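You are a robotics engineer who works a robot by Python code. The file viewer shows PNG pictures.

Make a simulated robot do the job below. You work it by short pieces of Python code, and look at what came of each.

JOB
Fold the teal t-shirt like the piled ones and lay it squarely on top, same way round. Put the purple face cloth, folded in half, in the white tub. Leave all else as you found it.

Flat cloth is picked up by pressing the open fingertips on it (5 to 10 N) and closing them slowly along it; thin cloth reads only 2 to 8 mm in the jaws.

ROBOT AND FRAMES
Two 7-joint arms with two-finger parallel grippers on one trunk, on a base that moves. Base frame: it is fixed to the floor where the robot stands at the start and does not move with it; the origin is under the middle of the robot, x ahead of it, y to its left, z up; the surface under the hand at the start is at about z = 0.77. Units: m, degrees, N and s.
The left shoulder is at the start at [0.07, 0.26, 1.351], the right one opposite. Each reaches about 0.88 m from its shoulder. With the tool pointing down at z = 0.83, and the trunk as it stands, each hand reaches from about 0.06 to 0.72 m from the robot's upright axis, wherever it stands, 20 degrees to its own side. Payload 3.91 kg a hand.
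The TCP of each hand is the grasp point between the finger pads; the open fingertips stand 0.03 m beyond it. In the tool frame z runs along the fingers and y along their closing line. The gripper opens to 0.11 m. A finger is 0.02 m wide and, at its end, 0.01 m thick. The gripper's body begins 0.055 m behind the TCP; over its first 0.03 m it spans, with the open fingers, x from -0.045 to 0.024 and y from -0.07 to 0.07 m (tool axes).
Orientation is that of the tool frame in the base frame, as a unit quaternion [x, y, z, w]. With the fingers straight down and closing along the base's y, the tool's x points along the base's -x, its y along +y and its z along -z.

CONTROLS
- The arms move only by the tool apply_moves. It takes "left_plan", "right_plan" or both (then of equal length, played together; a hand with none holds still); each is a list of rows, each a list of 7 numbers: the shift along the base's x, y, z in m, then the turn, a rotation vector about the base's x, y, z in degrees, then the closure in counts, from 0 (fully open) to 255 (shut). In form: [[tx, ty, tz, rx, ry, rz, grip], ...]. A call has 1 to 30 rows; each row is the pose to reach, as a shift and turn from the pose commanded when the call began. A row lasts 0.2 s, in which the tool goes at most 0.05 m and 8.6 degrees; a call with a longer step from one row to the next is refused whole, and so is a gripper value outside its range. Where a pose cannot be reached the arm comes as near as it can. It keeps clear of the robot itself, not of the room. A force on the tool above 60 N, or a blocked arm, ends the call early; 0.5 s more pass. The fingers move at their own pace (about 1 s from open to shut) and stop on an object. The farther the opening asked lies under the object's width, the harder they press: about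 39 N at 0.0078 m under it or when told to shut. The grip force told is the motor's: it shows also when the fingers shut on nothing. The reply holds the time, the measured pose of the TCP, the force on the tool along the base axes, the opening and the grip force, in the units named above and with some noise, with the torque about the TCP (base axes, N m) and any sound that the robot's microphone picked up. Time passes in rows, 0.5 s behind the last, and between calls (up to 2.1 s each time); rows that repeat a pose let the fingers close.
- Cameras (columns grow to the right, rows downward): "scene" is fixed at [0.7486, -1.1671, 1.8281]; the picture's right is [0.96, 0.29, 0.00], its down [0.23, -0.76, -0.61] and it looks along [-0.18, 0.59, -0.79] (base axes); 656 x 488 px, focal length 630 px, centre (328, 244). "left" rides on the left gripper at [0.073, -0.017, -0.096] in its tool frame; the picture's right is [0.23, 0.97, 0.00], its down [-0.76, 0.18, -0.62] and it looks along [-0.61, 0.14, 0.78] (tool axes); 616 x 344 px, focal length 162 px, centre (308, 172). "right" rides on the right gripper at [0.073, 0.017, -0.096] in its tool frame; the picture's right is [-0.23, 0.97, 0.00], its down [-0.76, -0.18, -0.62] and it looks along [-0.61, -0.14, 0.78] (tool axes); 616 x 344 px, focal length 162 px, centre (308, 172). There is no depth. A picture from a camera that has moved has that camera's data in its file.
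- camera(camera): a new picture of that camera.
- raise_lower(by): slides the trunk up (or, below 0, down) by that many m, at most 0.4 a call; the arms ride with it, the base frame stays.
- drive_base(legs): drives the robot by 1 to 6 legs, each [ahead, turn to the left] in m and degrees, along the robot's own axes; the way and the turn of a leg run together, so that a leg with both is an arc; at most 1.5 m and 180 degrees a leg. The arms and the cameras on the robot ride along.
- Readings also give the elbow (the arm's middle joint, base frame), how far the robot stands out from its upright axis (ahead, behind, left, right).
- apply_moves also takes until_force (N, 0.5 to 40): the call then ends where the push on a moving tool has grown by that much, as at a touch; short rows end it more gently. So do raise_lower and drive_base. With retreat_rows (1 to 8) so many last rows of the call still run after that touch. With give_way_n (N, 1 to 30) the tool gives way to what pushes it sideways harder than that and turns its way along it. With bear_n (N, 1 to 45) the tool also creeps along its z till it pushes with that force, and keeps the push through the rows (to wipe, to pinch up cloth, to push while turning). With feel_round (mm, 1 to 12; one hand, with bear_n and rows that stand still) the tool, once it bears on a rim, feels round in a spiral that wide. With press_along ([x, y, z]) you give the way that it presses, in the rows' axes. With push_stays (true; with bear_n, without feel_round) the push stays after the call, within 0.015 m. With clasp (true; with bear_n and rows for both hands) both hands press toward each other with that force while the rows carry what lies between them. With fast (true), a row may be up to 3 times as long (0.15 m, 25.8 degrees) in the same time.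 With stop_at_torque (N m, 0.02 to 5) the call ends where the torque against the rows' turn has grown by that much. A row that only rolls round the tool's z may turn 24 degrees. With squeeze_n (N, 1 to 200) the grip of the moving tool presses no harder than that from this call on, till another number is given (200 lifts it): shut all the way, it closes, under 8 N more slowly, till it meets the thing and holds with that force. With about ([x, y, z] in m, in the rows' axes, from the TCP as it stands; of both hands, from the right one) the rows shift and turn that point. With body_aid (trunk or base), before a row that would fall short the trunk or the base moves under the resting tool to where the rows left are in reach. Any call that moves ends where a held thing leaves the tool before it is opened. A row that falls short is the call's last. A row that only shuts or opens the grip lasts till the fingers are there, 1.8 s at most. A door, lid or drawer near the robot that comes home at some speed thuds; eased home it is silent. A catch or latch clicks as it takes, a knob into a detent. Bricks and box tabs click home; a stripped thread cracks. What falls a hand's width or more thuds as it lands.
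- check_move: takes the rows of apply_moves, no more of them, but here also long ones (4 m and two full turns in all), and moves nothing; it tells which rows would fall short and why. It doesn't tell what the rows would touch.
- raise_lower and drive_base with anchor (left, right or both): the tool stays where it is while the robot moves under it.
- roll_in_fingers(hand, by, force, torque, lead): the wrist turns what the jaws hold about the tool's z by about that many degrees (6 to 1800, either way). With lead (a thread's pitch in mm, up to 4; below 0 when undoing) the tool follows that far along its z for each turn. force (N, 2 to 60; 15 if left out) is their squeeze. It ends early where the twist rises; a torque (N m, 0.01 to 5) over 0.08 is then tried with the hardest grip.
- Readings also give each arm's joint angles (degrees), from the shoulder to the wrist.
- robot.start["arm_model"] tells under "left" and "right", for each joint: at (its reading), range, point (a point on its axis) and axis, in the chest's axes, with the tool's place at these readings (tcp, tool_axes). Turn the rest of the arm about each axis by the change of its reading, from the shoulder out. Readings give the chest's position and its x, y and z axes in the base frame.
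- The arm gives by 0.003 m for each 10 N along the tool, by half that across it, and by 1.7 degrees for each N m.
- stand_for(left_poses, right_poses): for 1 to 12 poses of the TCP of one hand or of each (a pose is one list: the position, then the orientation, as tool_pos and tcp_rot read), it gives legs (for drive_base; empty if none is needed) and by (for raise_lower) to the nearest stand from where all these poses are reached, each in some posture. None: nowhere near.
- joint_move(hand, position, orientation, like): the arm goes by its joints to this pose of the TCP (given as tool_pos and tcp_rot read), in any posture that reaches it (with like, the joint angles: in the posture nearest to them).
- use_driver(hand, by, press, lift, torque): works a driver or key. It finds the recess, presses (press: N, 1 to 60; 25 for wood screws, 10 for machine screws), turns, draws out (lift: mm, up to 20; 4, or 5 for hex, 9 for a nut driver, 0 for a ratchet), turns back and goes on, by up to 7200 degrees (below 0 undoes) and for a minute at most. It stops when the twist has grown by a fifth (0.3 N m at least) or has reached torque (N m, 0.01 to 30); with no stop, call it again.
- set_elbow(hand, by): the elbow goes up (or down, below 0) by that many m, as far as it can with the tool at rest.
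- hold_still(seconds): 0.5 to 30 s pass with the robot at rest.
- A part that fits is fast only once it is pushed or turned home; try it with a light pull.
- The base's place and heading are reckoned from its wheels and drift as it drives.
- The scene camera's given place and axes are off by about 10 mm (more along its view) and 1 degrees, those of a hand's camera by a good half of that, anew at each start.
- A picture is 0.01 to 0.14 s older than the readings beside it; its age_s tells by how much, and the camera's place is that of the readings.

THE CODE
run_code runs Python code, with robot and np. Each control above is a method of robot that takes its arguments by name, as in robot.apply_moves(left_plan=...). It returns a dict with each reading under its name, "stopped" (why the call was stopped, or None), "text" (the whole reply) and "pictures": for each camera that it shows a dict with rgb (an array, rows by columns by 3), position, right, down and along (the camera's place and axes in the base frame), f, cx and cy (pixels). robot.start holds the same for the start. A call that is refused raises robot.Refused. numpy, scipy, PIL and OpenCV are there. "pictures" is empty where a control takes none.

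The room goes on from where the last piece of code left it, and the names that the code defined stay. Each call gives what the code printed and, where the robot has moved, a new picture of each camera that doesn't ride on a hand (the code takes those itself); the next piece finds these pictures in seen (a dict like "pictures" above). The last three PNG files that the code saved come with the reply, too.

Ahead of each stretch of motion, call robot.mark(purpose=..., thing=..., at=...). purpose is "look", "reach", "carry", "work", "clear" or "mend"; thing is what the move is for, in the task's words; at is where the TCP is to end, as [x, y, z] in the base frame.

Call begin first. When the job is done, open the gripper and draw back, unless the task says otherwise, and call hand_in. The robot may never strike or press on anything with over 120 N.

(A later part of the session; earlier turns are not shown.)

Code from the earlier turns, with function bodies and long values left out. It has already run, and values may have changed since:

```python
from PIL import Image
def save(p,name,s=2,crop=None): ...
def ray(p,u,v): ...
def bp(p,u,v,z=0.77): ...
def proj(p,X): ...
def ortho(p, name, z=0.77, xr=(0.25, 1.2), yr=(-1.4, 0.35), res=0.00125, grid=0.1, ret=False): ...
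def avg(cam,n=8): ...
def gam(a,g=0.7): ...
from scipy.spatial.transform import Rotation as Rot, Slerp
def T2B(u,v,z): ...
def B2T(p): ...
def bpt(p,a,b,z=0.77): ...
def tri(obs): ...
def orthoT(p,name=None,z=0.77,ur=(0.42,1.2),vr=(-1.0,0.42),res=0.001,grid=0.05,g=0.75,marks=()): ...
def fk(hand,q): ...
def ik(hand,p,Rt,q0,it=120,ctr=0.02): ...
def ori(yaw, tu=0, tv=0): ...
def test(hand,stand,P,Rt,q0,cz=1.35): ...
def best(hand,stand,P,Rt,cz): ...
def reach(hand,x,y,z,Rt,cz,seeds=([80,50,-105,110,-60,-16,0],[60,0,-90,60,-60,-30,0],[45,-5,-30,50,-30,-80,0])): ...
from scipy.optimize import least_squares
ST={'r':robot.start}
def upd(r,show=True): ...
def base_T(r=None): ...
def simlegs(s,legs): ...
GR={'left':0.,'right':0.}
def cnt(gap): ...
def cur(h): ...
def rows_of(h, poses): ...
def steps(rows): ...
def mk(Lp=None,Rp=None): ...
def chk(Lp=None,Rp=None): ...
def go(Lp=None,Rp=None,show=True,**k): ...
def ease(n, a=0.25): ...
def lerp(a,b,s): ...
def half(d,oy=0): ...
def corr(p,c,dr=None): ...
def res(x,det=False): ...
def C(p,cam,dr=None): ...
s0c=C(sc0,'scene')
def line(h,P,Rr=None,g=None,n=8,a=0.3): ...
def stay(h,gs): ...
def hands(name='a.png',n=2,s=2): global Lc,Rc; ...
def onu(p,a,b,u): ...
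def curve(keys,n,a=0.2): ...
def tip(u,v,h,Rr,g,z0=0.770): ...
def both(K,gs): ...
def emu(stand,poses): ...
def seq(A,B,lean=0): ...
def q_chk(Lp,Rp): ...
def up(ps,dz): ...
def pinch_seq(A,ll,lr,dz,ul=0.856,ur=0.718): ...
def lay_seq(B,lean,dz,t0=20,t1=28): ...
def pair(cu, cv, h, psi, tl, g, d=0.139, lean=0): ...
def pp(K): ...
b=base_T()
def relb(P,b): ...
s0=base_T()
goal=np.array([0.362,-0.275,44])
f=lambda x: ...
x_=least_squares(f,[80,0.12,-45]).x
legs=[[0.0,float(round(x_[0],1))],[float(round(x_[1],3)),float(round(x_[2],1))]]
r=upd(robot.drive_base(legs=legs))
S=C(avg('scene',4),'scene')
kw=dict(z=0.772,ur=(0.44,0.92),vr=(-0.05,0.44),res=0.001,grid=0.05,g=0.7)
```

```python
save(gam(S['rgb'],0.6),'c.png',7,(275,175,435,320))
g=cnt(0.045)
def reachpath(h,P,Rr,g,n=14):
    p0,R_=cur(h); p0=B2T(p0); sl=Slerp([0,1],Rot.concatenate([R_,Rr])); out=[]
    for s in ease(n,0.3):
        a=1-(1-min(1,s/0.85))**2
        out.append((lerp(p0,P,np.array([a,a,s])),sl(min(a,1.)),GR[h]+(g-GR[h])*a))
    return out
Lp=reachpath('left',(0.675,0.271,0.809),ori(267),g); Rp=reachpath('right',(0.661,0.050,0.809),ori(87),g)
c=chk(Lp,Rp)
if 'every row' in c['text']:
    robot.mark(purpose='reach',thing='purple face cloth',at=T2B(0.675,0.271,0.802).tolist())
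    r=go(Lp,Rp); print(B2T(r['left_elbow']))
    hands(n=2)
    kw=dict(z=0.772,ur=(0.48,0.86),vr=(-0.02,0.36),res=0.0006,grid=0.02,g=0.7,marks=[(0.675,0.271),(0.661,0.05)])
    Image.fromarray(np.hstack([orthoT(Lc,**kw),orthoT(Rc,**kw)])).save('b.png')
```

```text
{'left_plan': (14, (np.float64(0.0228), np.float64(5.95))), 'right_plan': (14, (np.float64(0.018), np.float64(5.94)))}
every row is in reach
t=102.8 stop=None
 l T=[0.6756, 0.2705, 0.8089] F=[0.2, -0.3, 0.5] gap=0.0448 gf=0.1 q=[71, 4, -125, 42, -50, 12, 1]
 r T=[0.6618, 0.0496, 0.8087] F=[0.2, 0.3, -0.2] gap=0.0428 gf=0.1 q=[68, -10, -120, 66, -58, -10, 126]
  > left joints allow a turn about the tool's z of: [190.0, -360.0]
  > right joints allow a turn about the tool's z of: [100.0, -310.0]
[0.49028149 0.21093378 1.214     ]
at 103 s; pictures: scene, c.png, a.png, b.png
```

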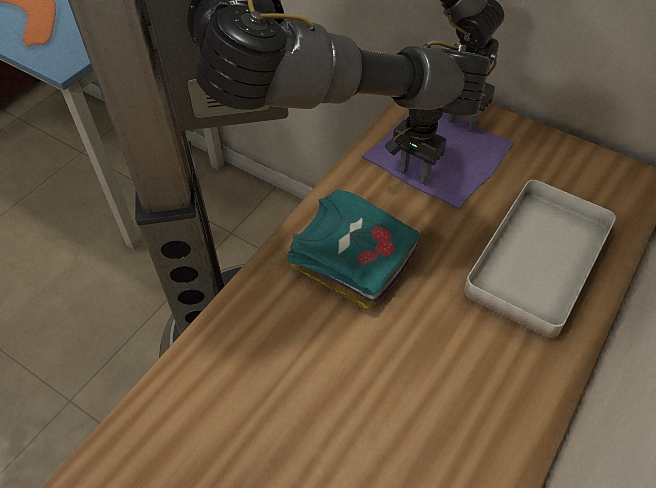

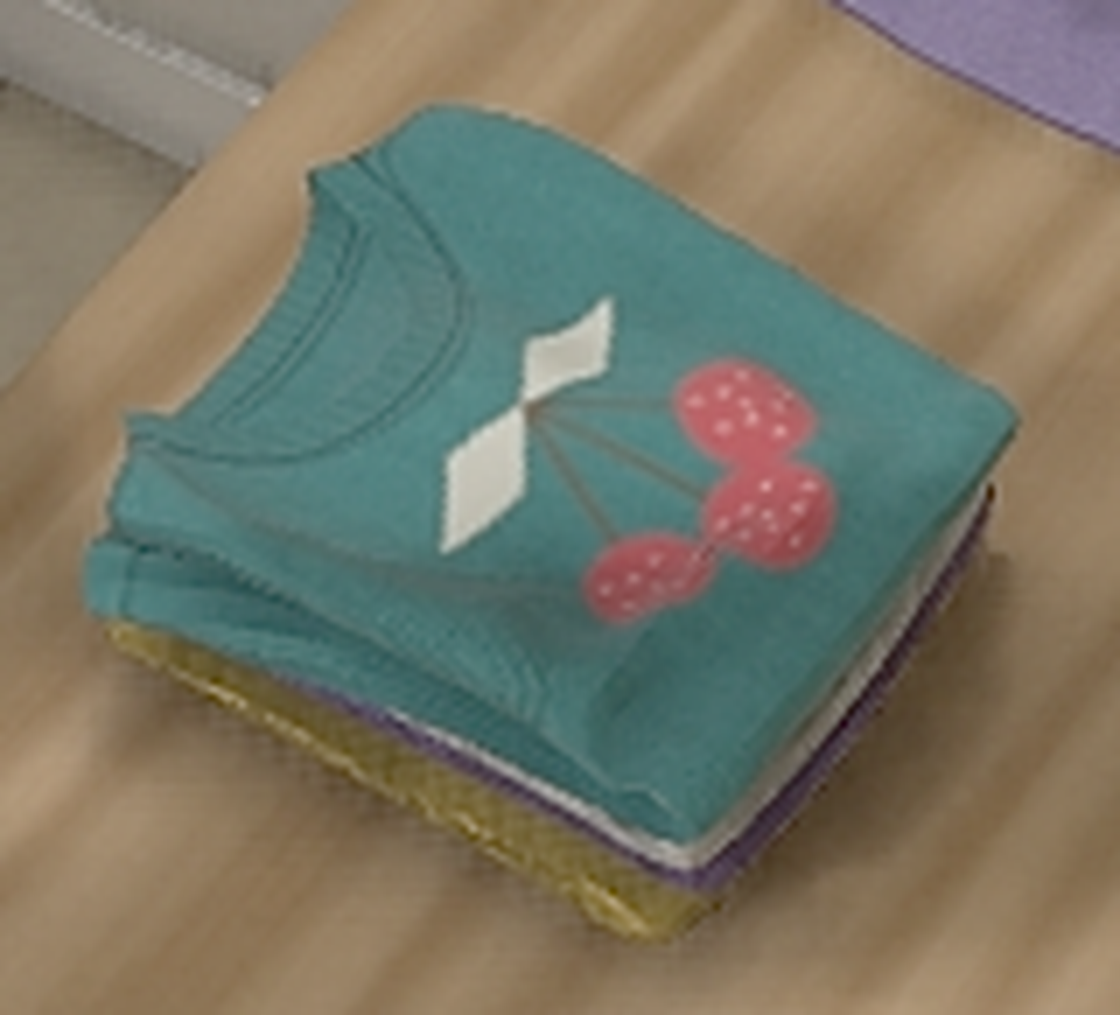

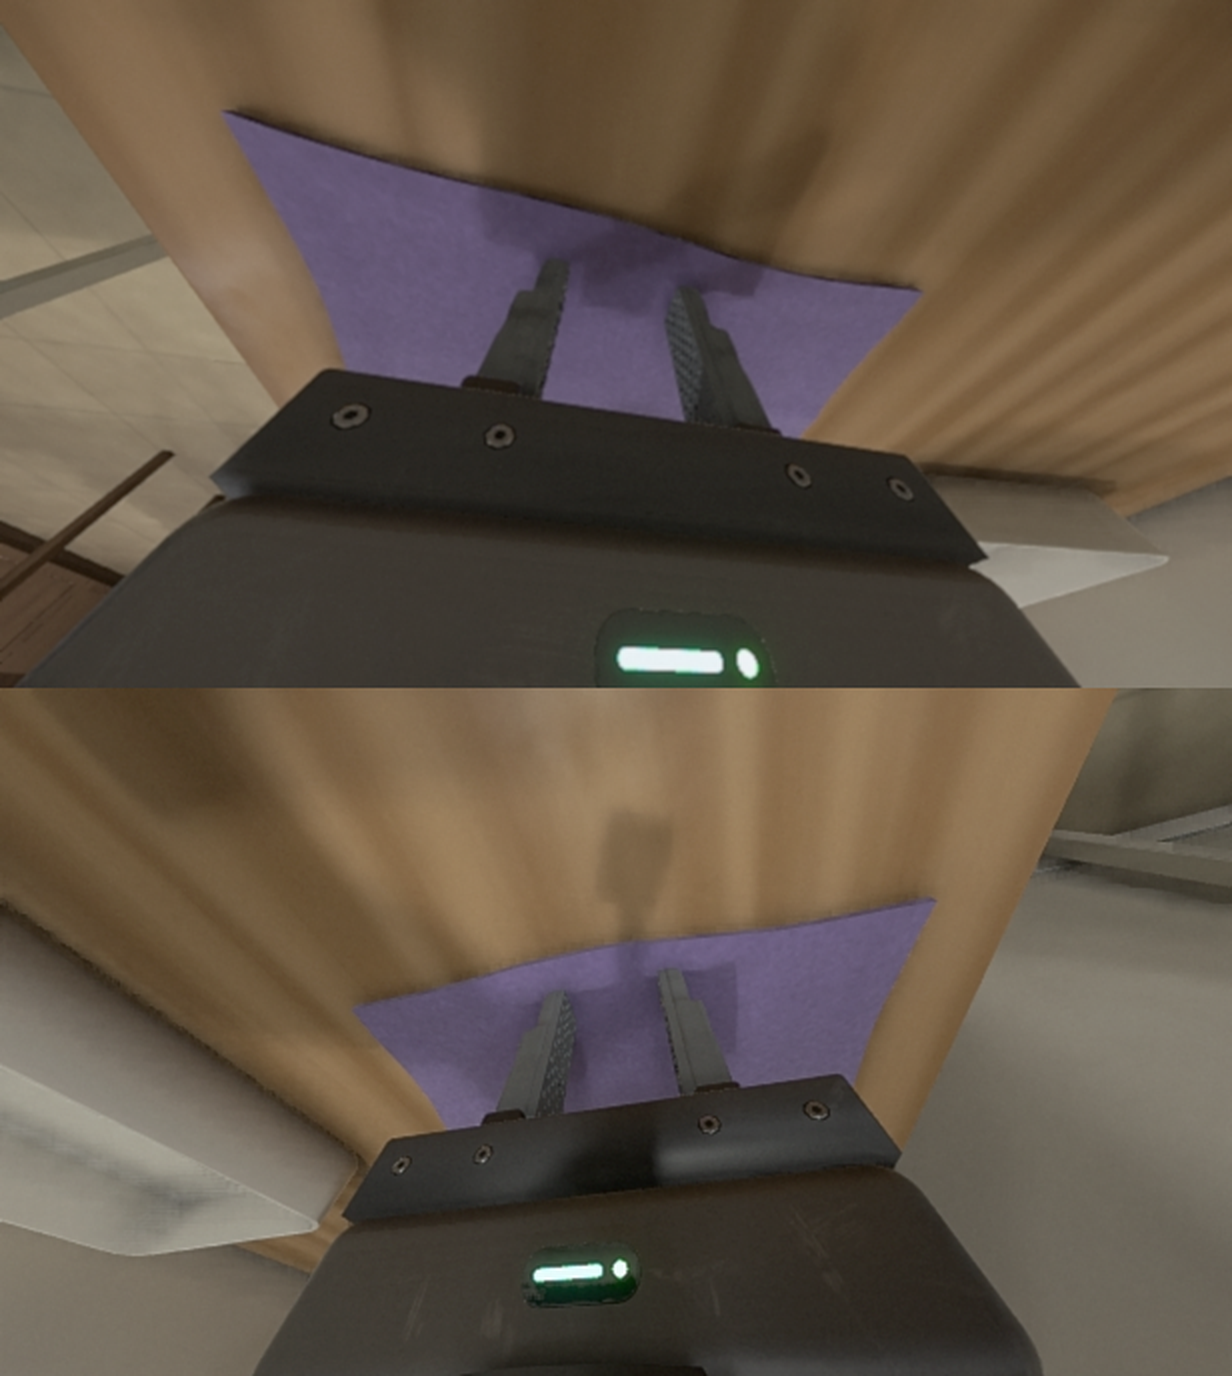

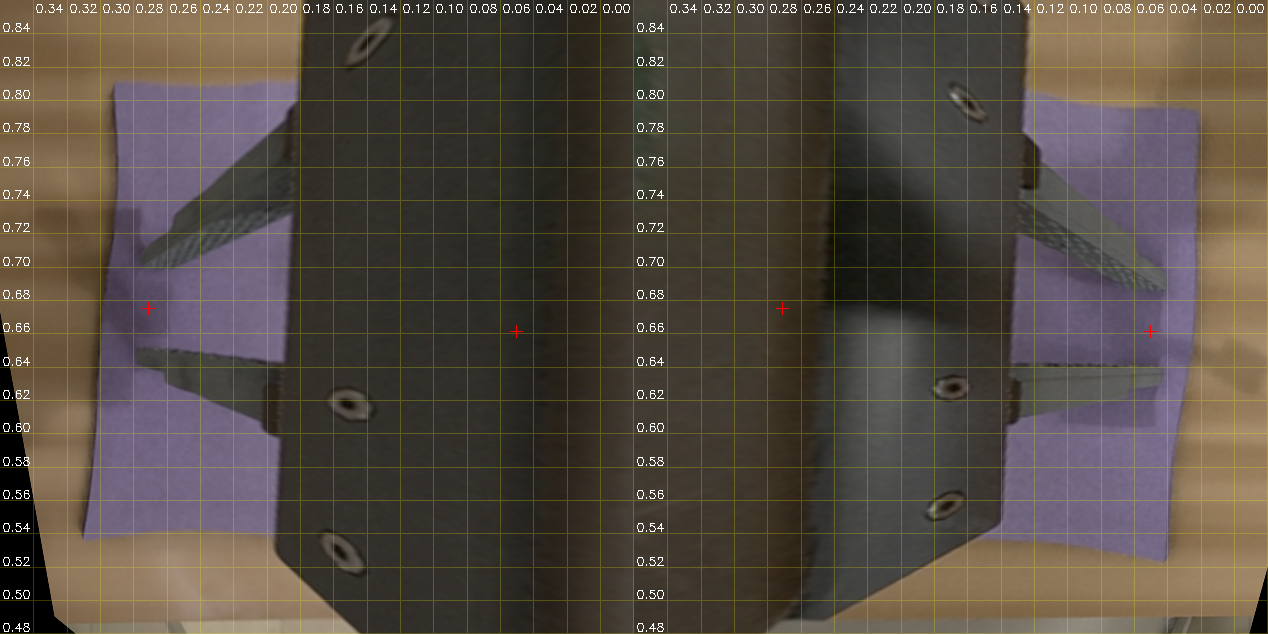

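```python
g=GR['left']
r=upd(robot.apply_moves(left_plan=stay('left',[g]*5),right_plan=stay('right',[g]*5),bear_n=7))
if min(r['left_contact_force'][2],r['right_contact_force'][2])>4.0:
    gs=list(np.linspace(g,255,5)[1:])+[255]
    r=upd(robot.apply_moves(left_plan=stay('left',gs),right_plan=stay('right',gs),bear_n=7)); GR['left']=GR['right']=255.
hands()
```

```text
t=103.9 stop=None
 l T=[0.6756, 0.2709, 0.8035] F=[-0.5, 0.9, 5.5] gap=0.0448 gf=0.1 q=[70, 3, -126, 40, -50, 12, 1]
 r T=[0.6618, 0.0499, 0.8036] F=[0.6, -0.1, 7.1] gap=0.0428 gf=0.0 q=[67, -11, -120, 65, -58, -10, 125]
  > left joints allow a turn about the tool's z of: [190.0, -360.0]
  > right joints allow a turn about the tool's z of: [110.0, -310.0]
t=111.1 stop=None
 l T=[0.6767, 0.2701, 0.8043] F=[1.6, -0.2, 6.9] gap=0.0066 gf=18.8 q=[70, 3, -126, 40, -50, 12, 1]
 r T=[0.6617, 0.0502, 0.8036] F=[1.1, 0.6, 6.8] gap=0.0076 gf=23.6 q=[67, -10, -120, 65, -58, -10, 125]
  > left joints allow a turn about the tool's z of: [190.0, -360.0]
  > right joints allow a turn about the tool's z of: [110.0, -310.0]
at 111 s; pictures: scene, a.png
```

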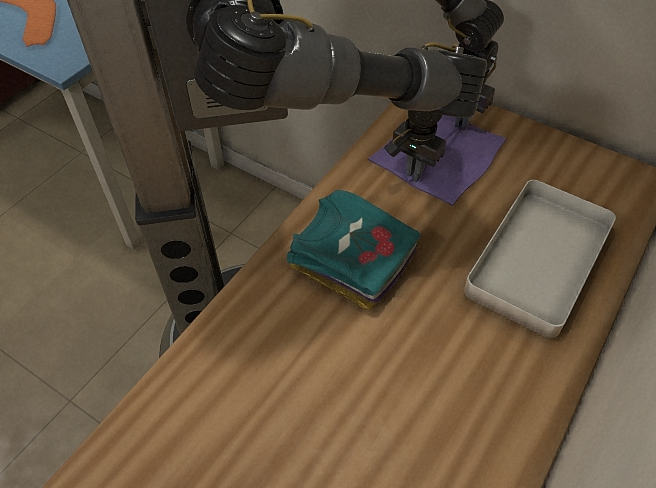

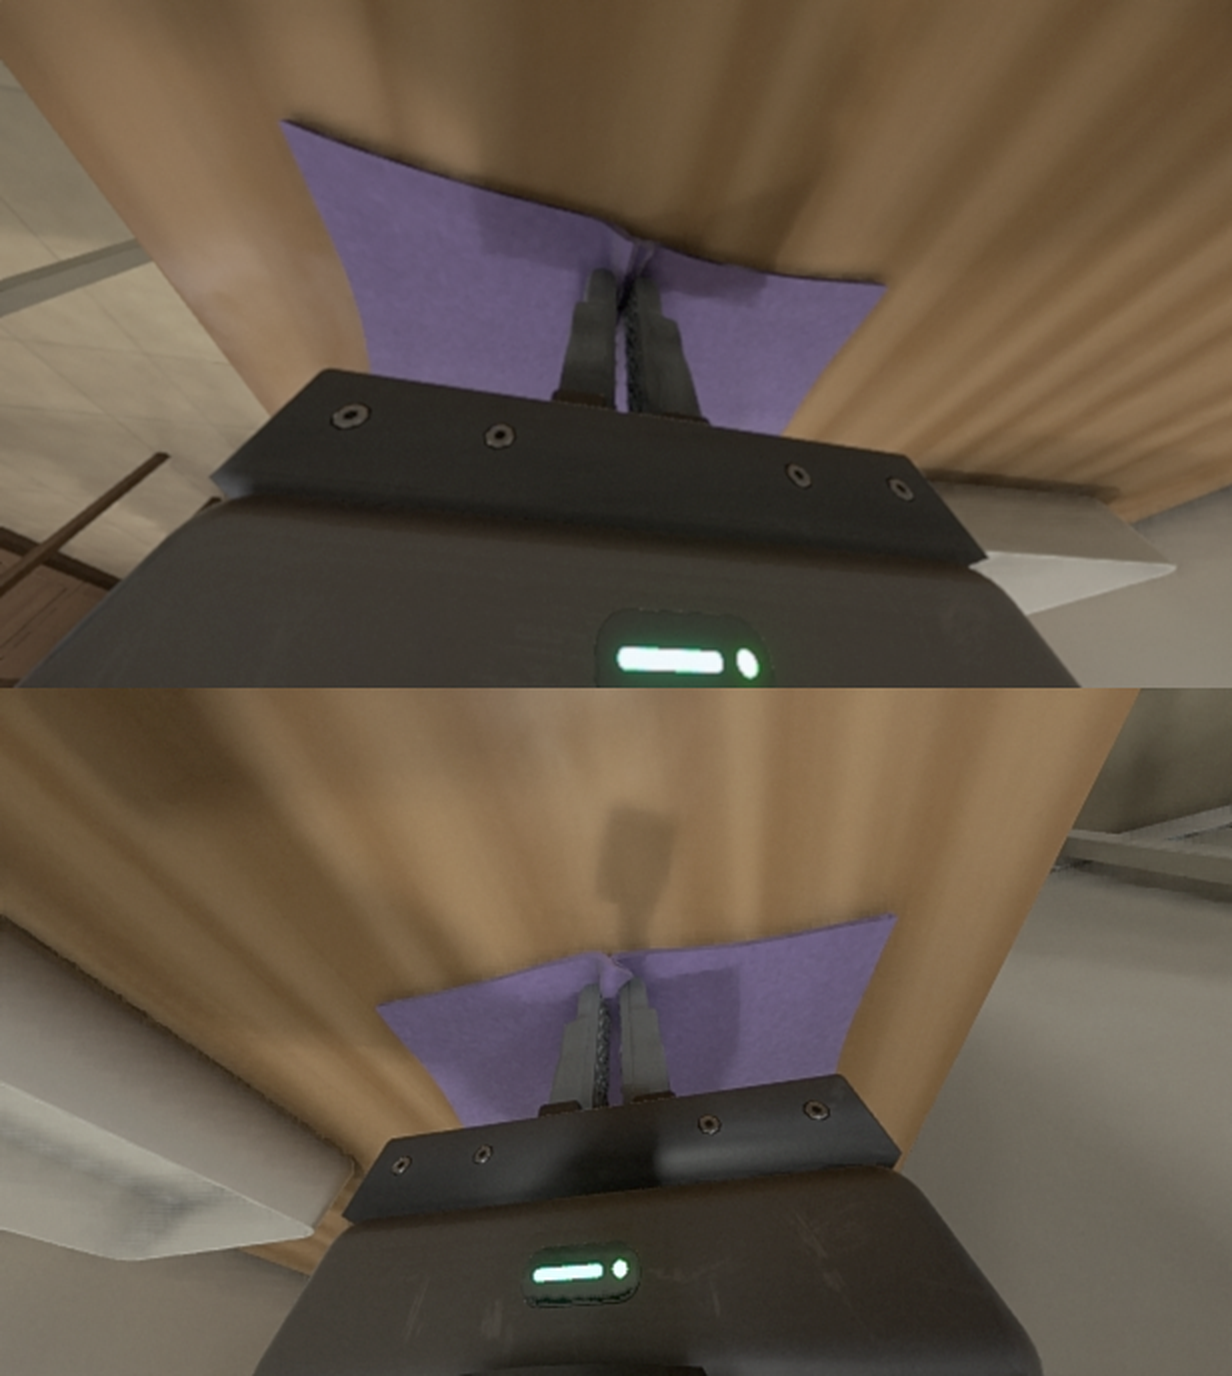

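```python
DD=0.2215
def pc(K,d=DD):
    PP=[pair(k[0],k[1],k[2],k[3],k[4],k[5] if len(k)>5 else 255,d=d) for k in K]; return [p[0] for p in PP],[p[1] for p in PP]
KL=curve([(0.669,0.160,0.005,-3.8,0),(0.669,0.160,0.06,-3.8,0),(0.672,0.158,0.125,-2,-1),(0.685,0.148,0.19,4,-5),(0.705,0.135,0.235,12,-10)],16,0.3)
Lp,Rp=pc(KL); print(q_chk(Lp,Rp))
b=base_T()
for hb in (10,15,20):
  for dz in (0,0.06):
    KT=[(0.95,-0.018,0.22,0,-20),(1.06,-0.018,0.18,0,-35),(1.06,-0.018,0.12,0,-35),(0.995,-0.018,0.07,0,-30),(0.953,-0.018,0.016,0,-25),(0.93,-0.018,0.12,0,-10)]
    a,c=pc(KT); print(hb,dz,q_chk(up(Lp[-1:]+emu((b[0],b[1],hb),a),dz),up(Rp[-1:]+emu((b[0],b[1],hb),c),dz)))
```

```text
every row is in reach
10 0 every row is in reach
10 0.06 every row is in reach
15 0 every row is in reach
15 0.06 every row is in reach
20 0 every row is in reach
20 0.06 every row is in reach
at 111 s; pictures: scene
```

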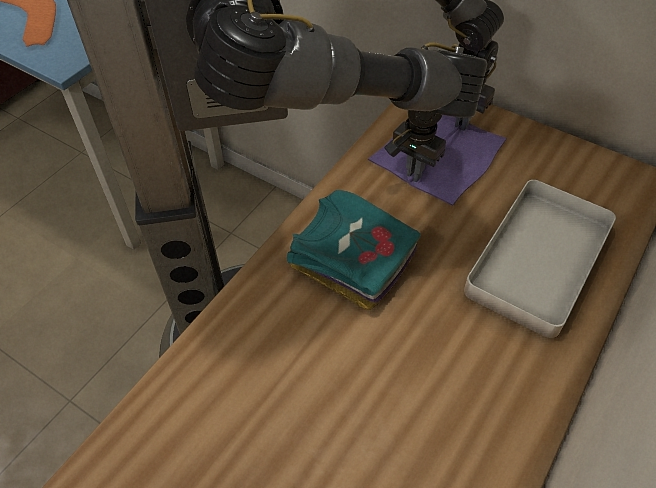

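```python
KL=curve([(0.669,0.160,0.005,-3.8,0),(0.669,0.160,0.06,-3.8,0),(0.678,0.154,0.125,-2,0),(0.71,0.13,0.19,3,-3),(0.755,0.095,0.23,9,-6)],16,0.3)
Lp,Rp=pc(KL); t=q_chk(Lp,Rp); print(t)
q=ST['r']['left_joint angles']; mx=0
for P,Rr,g_ in Lp:
    q,e,el=test('left',b,tuple(P),Rr,q); mx=max(mx,el[1])
print('elbow v max',mx)
if 'every row' in t and mx<0.30:
    robot.mark(purpose='work',thing='purple face cloth',at=T2B(*Lp[-1][0]).tolist())
    r=go(Lp,Rp); print(B2T(r['left_elbow']))
    robot.mark(purpose='carry',thing='purple face cloth',at=T2B(0.94,0.093,0.815).tolist())
    hands('b.png')
    if min(r['left_finger_gap'],r['right_finger_gap'])>0.003 and not r['stopped']:
        r=upd(robot.drive_base(legs=[[0,-27.0]])); print(base_T())
        hands(); S=C(avg('scene',3),'scene'); save(gam(S['rgb'],0.6),'c.png',4,(380,100,640,350))
```

```text
every row is in reach
elbow v max 0.27
t=114.8 stop=None
 l T=[0.7337, 0.2041, 1.0267] F=[0.1, -0.3, -0.3] gap=0.0064 gf=18.9 q=[92, 10, -108, 76, -68, 2, 33]
 r T=[0.7698, -0.0153, 1.0261] F=[-0.0, 1.1, -0.5] gap=0.0066 gf=18.9 q=[95, 9, -112, 107, -72, -6, 131]
  > left joints allow a turn about the tool's z of: [220.0, -140.0]
  > right joints allow a turn about the tool's z of: [40.0, -310.0]
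[0.48755026 0.2518427  1.357     ]
t=118.1 stop=None
 l T=[0.9089, -0.0129, 1.0263] F=[-0.5, -0.3, 0.0] gap=0.0064 gf=18.8 q=[92, 10, -108, 76, -68, 2, 33]
 r T=[0.841, -0.2248, 1.0263] F=[0.1, 1.1, -0.9] gap=0.0068 gf=20.2 q=[95, 9, -112, 107, -72, -6, 131]
[ 0.36962447 -0.27077142 16.8       ]
at 120 s; pictures: scene, b.png, a.png, c.png
```

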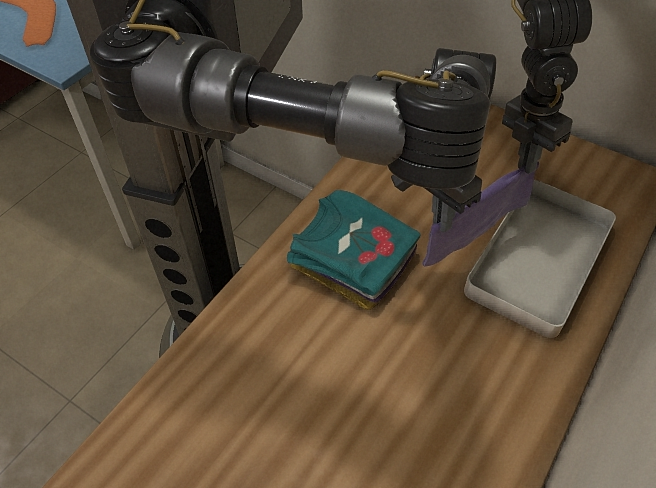

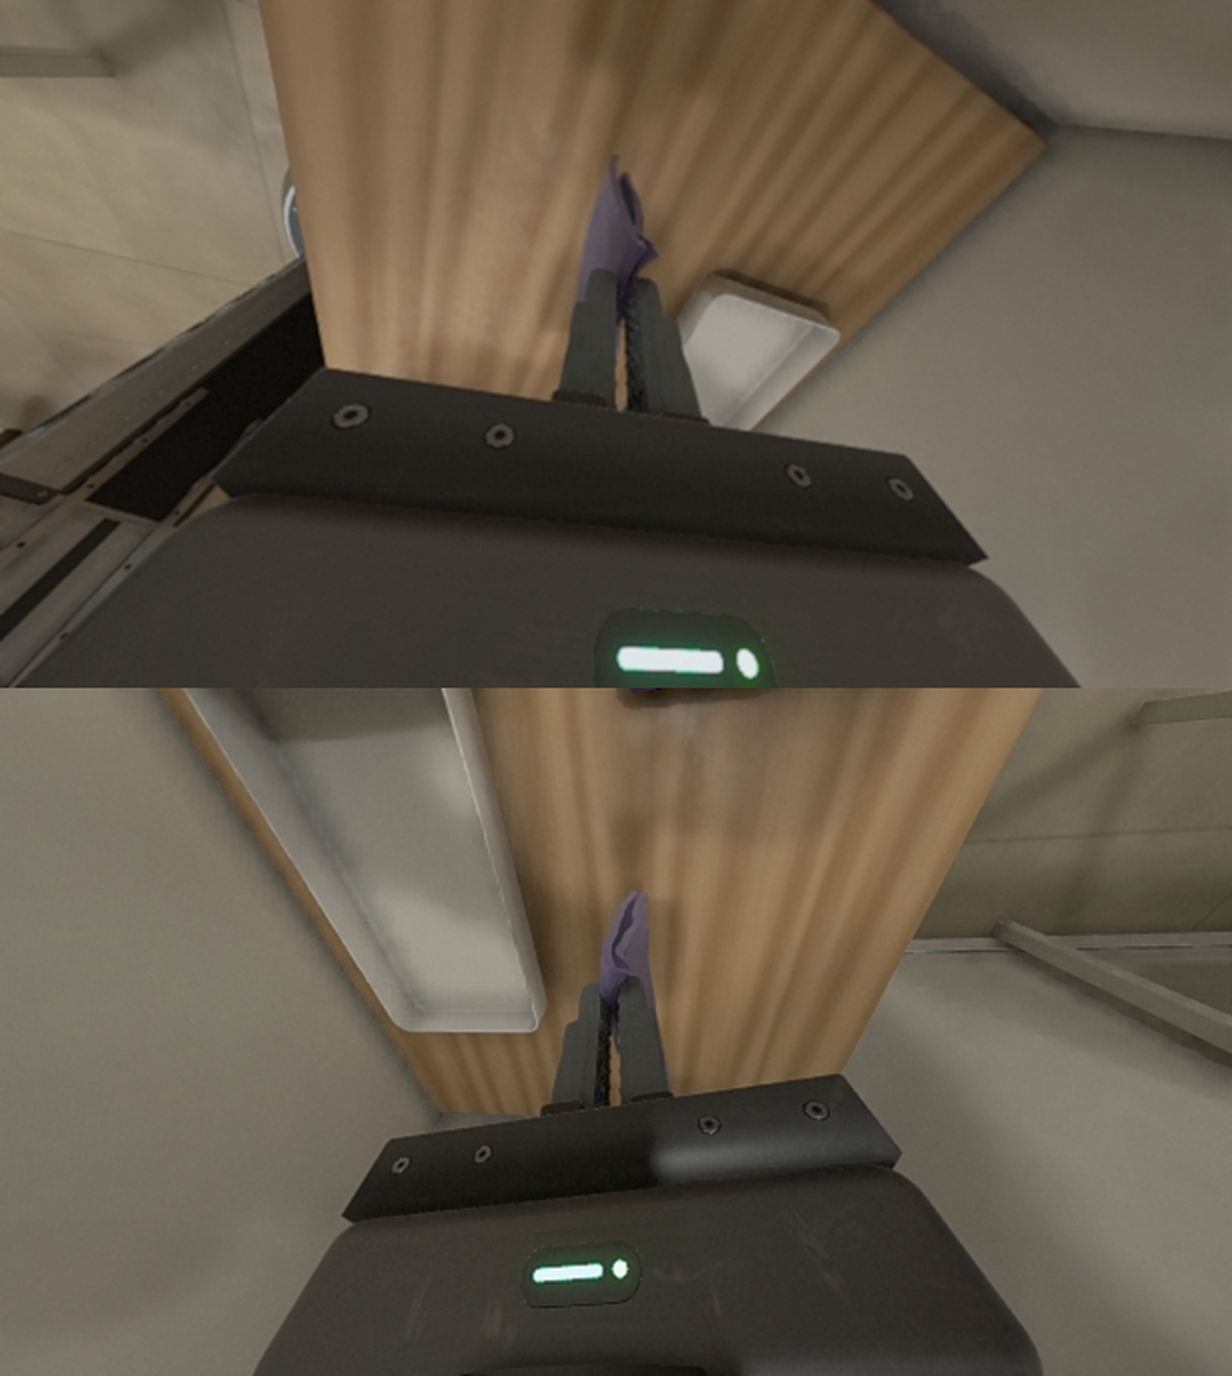

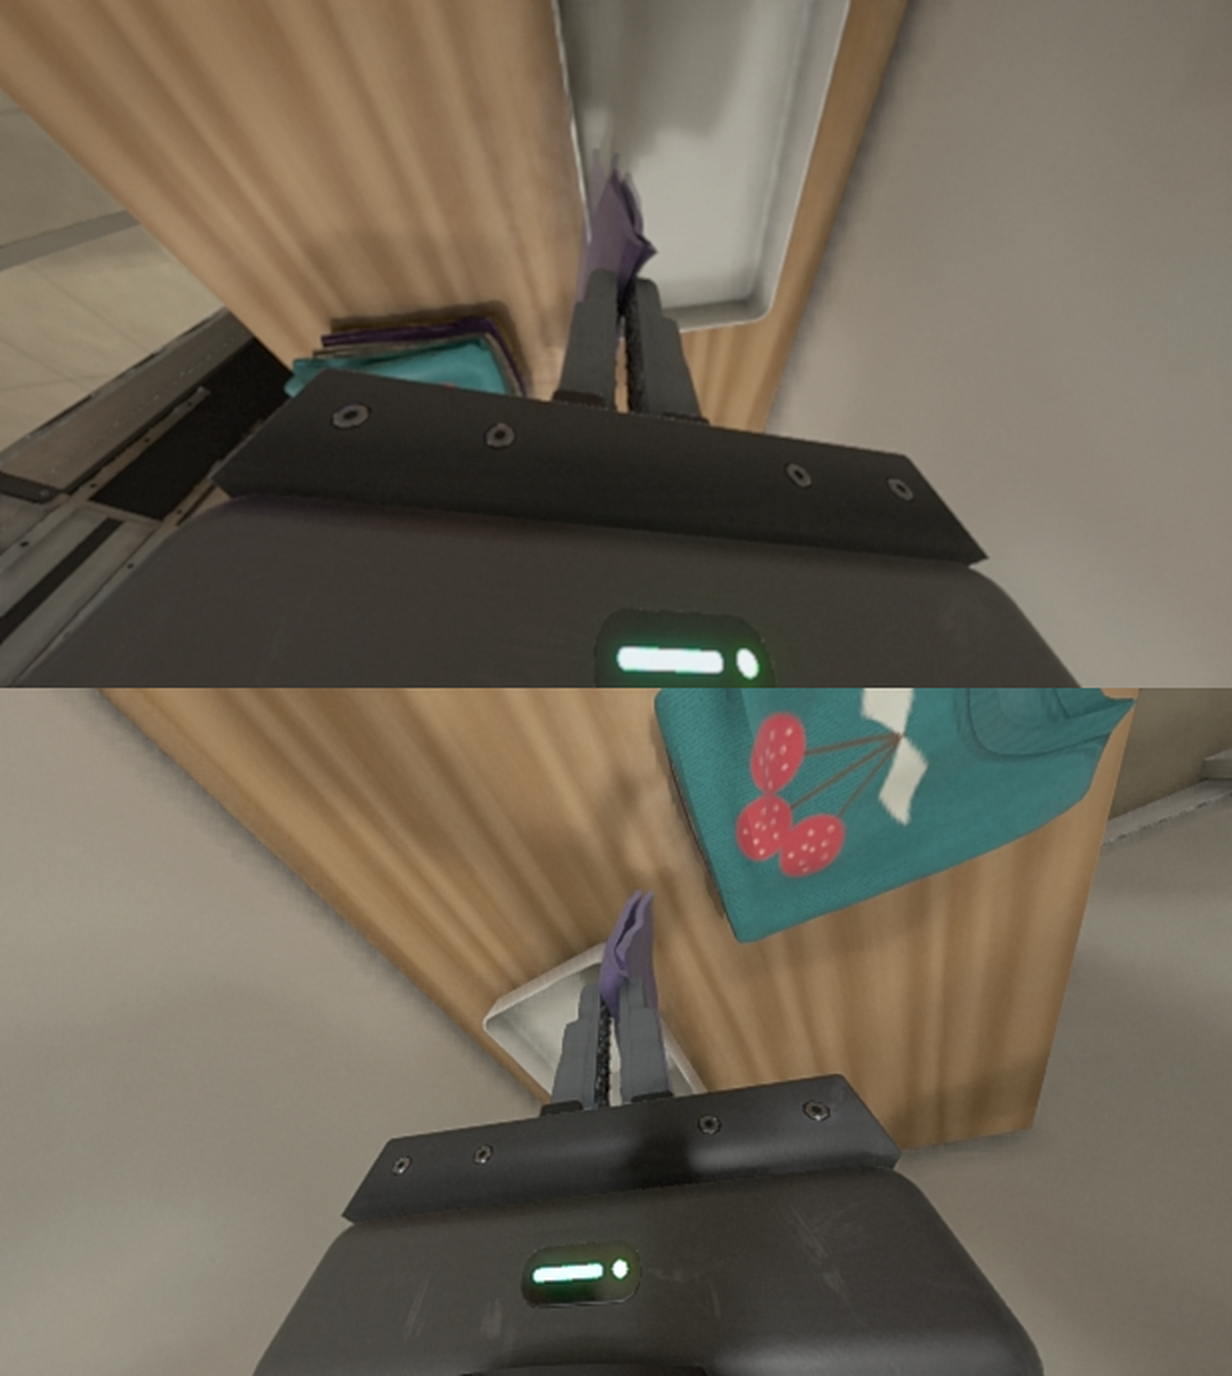

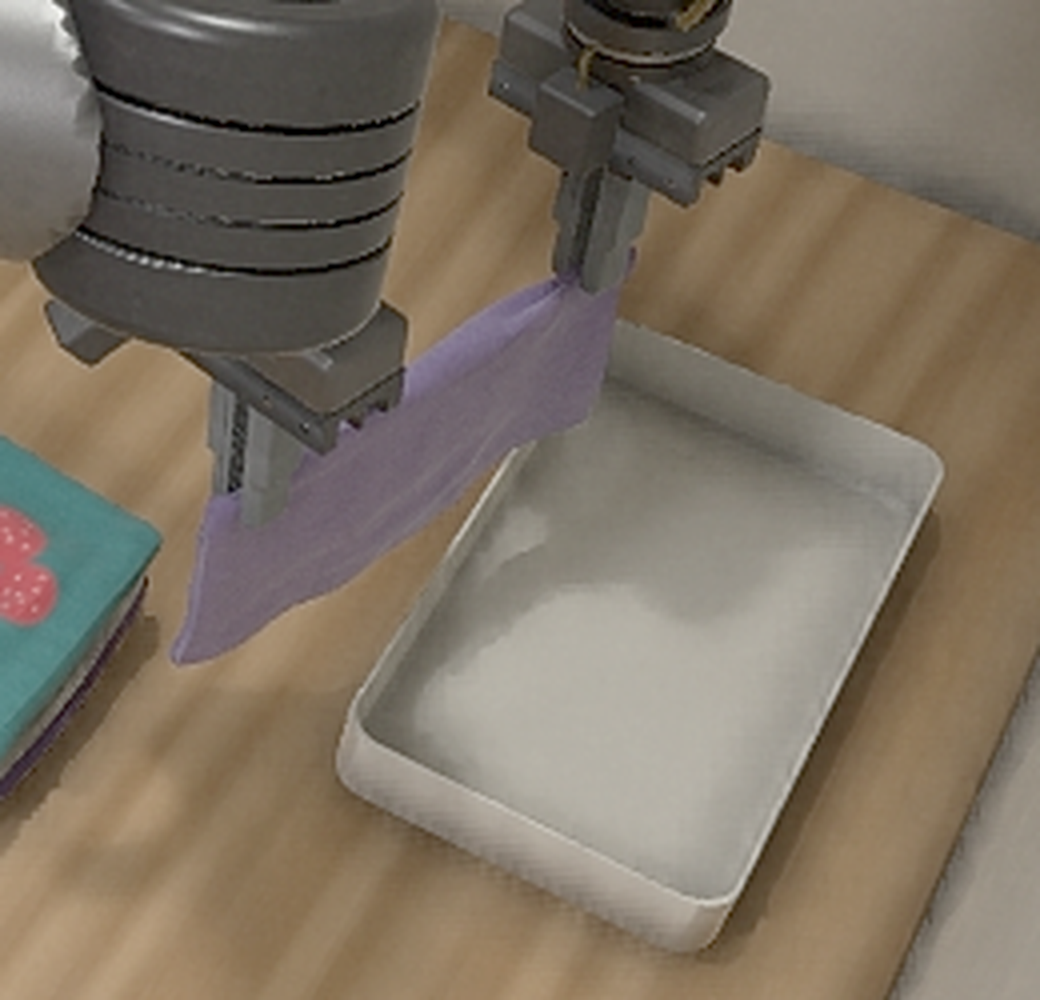

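```python
def tipc():
    a=B2T(cur('left')[0]+0.03*cur('left')[1].apply([0,0,1])); c=B2T(cur('right')[0]+0.03*cur('right')[1].apply([0,0,1]))
    d=a-c; return (a+c)/2,np.degrees(np.arctan2(-d[0],d[1])),np.linalg.norm(d)
p0,ps,d=tipc(); print(p0,ps,d)
K=curve([(p0[0],p0[1],p0[2]-0.77,ps,-6),(0.96,-0.065,0.222,-9,-17),(1.035,-0.025,0.205,-1.5,-29),(1.063,-0.018,0.175,0,-33),(1.066,-0.018,0.142,0,-33)],18,0.3)
Lp,Rp=pc(K); t=q_chk(Lp,Rp); print(t)
if 'every row' in t:
    go(Lp,Rp); hands(n=1); S=C(avg('scene',3),'scene')
    kw=dict(z=0.823,ur=(0.85,1.15),vr=(-0.24,0.2),res=0.0007,grid=0.02,g=0.7)
    Image.fromarray(np.vstack([np.hstack([orthoT(Lc,**kw),orthoT(Rc,**kw)]),np.hstack([orthoT(S,**kw),orthoT(s0c,**kw)])])).save('b.png')
```

```text
[ 0.87778232 -0.11984159  0.99645198] -17.734528173107776 0.22253002225225785
every row is in reach
t=124.4 stop=None
 l T=[1.0502, 0.0916, 0.9376] F=[-0.8, 2.3, 0.2] gap=0.0064 gf=18.7 q=[77, 10, -110, 45, -34, -6, 22]
 r T=[1.05, -0.1294, 0.9369] F=[-0.1, 0.7, -1.1] gap=0.0068 gf=19.3 q=[81, -8, -124, 48, -53, -18, 80]
  > left joints allow a turn about the tool's z of: [220.0, -310.0]
  > right joints allow a turn about the tool's z of: [250.0, -270.0]
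at 125 s; pictures: scene, a.png, b.png
```

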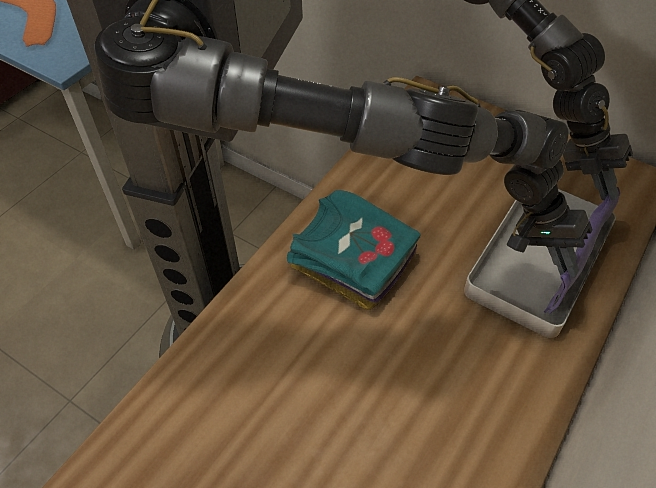

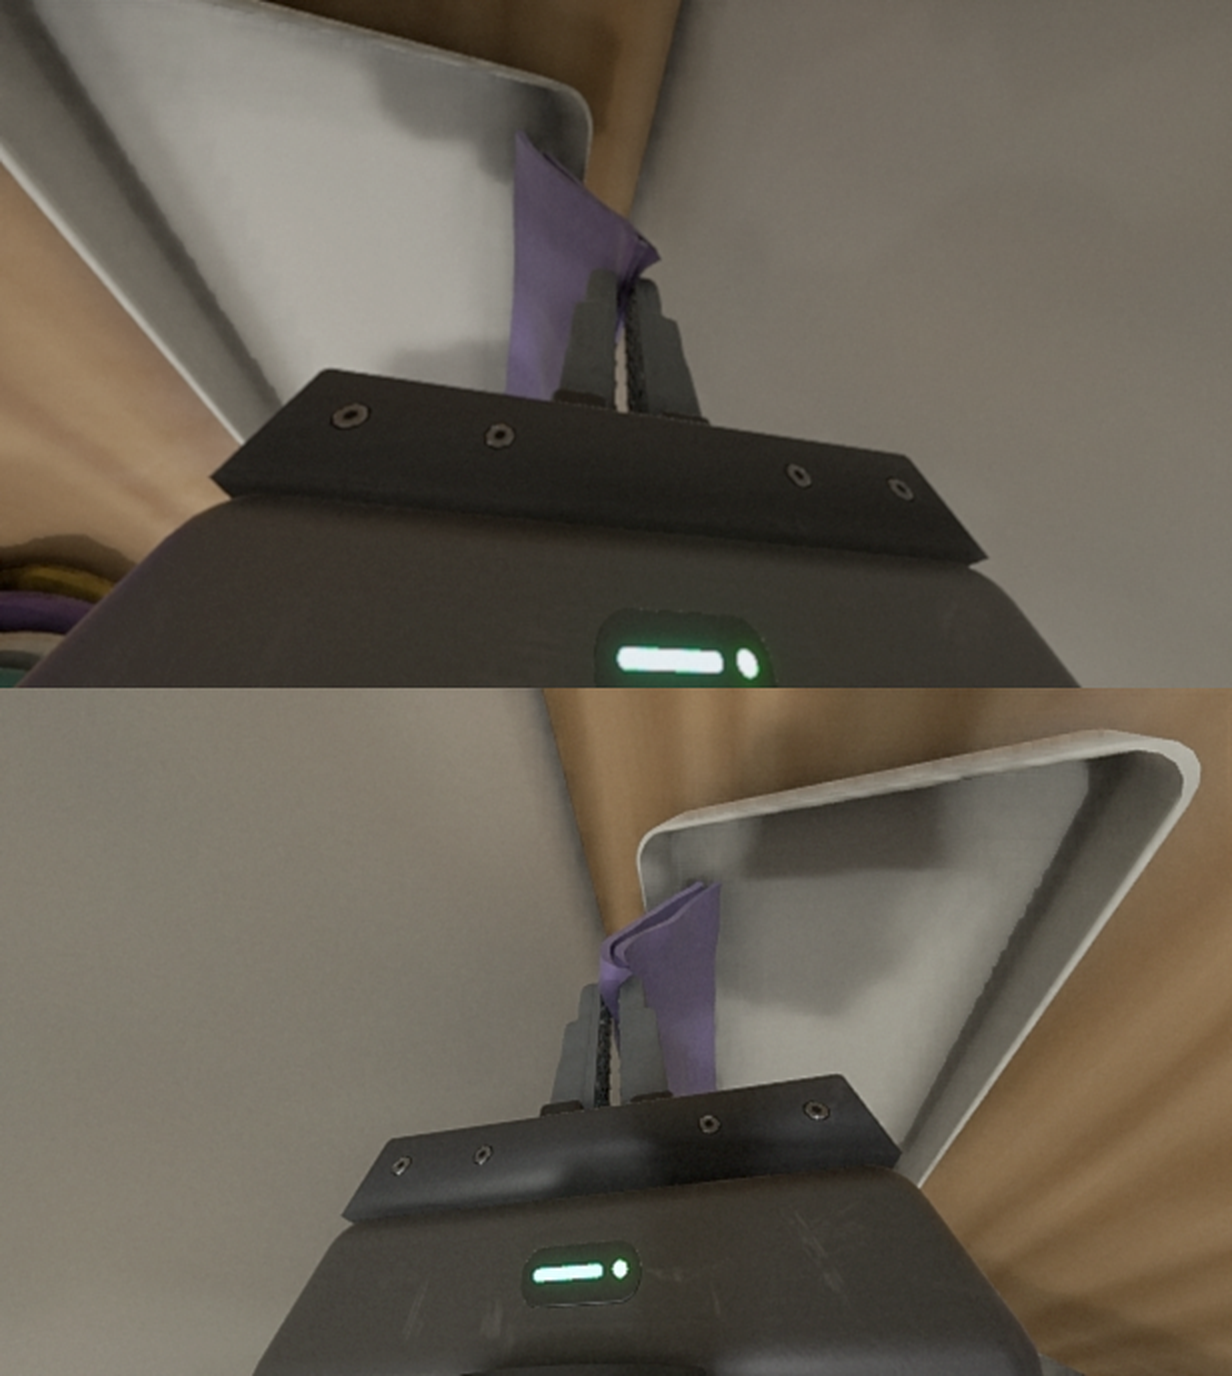

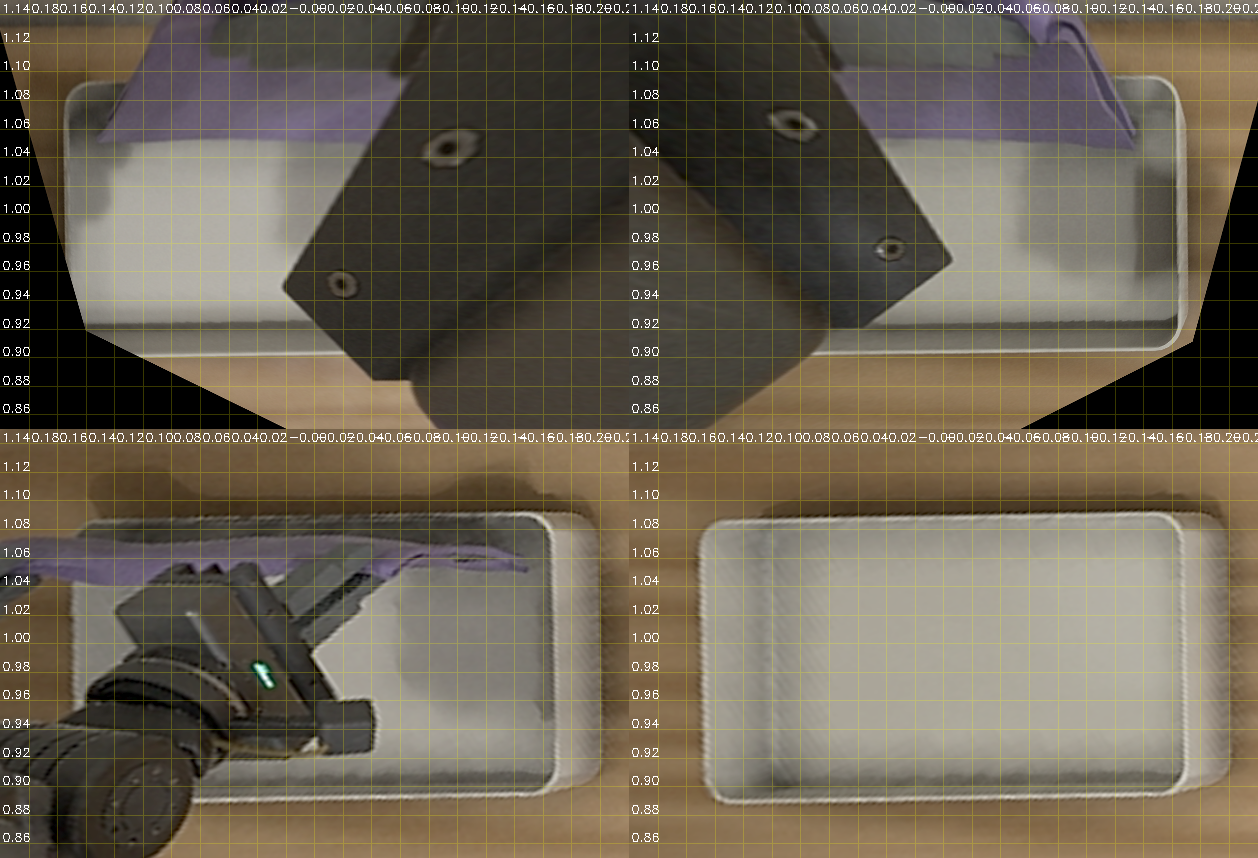

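```python
print(tri([(S,546.5,311),(Rc,720/2,(884-688)/2)]))
K=curve([(1.066,-0.018,0.142,0,-33),(1.068,-0.017,0.126,0,-33),(1.05,-0.016,0.110,0.5,-32),(1.02,-0.016,0.084,0.5,-29),(0.992,-0.016,0.055,0.5,-26),(0.972,-0.016,0.031,0.5,-24),(0.962,-0.016,0.017,0.5,-23)],16,0.25)
Lp,Rp=pc(K); t=q_chk(Lp,Rp); print(t)
if 'every row' in t:
    go(Lp,Rp); hands(n=2); S=C(avg('scene',3),'scene')
    kw=dict(z=0.778,ur=(0.85,1.15),vr=(-0.24,0.2),res=0.0007,grid=0.02,g=0.7)
    Image.fromarray(np.vstack([np.hstack([orthoT(Lc,**kw),orthoT(Rc,**kw)]),np.hstack([orthoT(S,**kw),orthoT(s0c,**kw)])])).save('b.png')
```

```text
(array([ 1.0536, -0.1455,  0.7989]), [array([ 0.4, -0.1]), array([ 0.5, -0.4])])
every row is in reach
t=128.3 stop=None
 l T=[0.9488, 0.0942, 0.8154] F=[-0.4, 1.7, 1.0] gap=0.0064 gf=18.6 q=[66, 14, -111, 51, -33, -11, 22]
 r T=[0.9505, -0.1265, 0.8147] F=[-0.0, 0.1, -0.4] gap=0.0068 gf=19.7 q=[66, -10, -119, 44, -51, -23, 75]
  > left joints allow a turn about the tool's z of: [220.0, -300.0]
  > right joints allow a turn about the tool's z of: [220.0, -270.0]
at 128 s; pictures: scene, a.png, b.png
```

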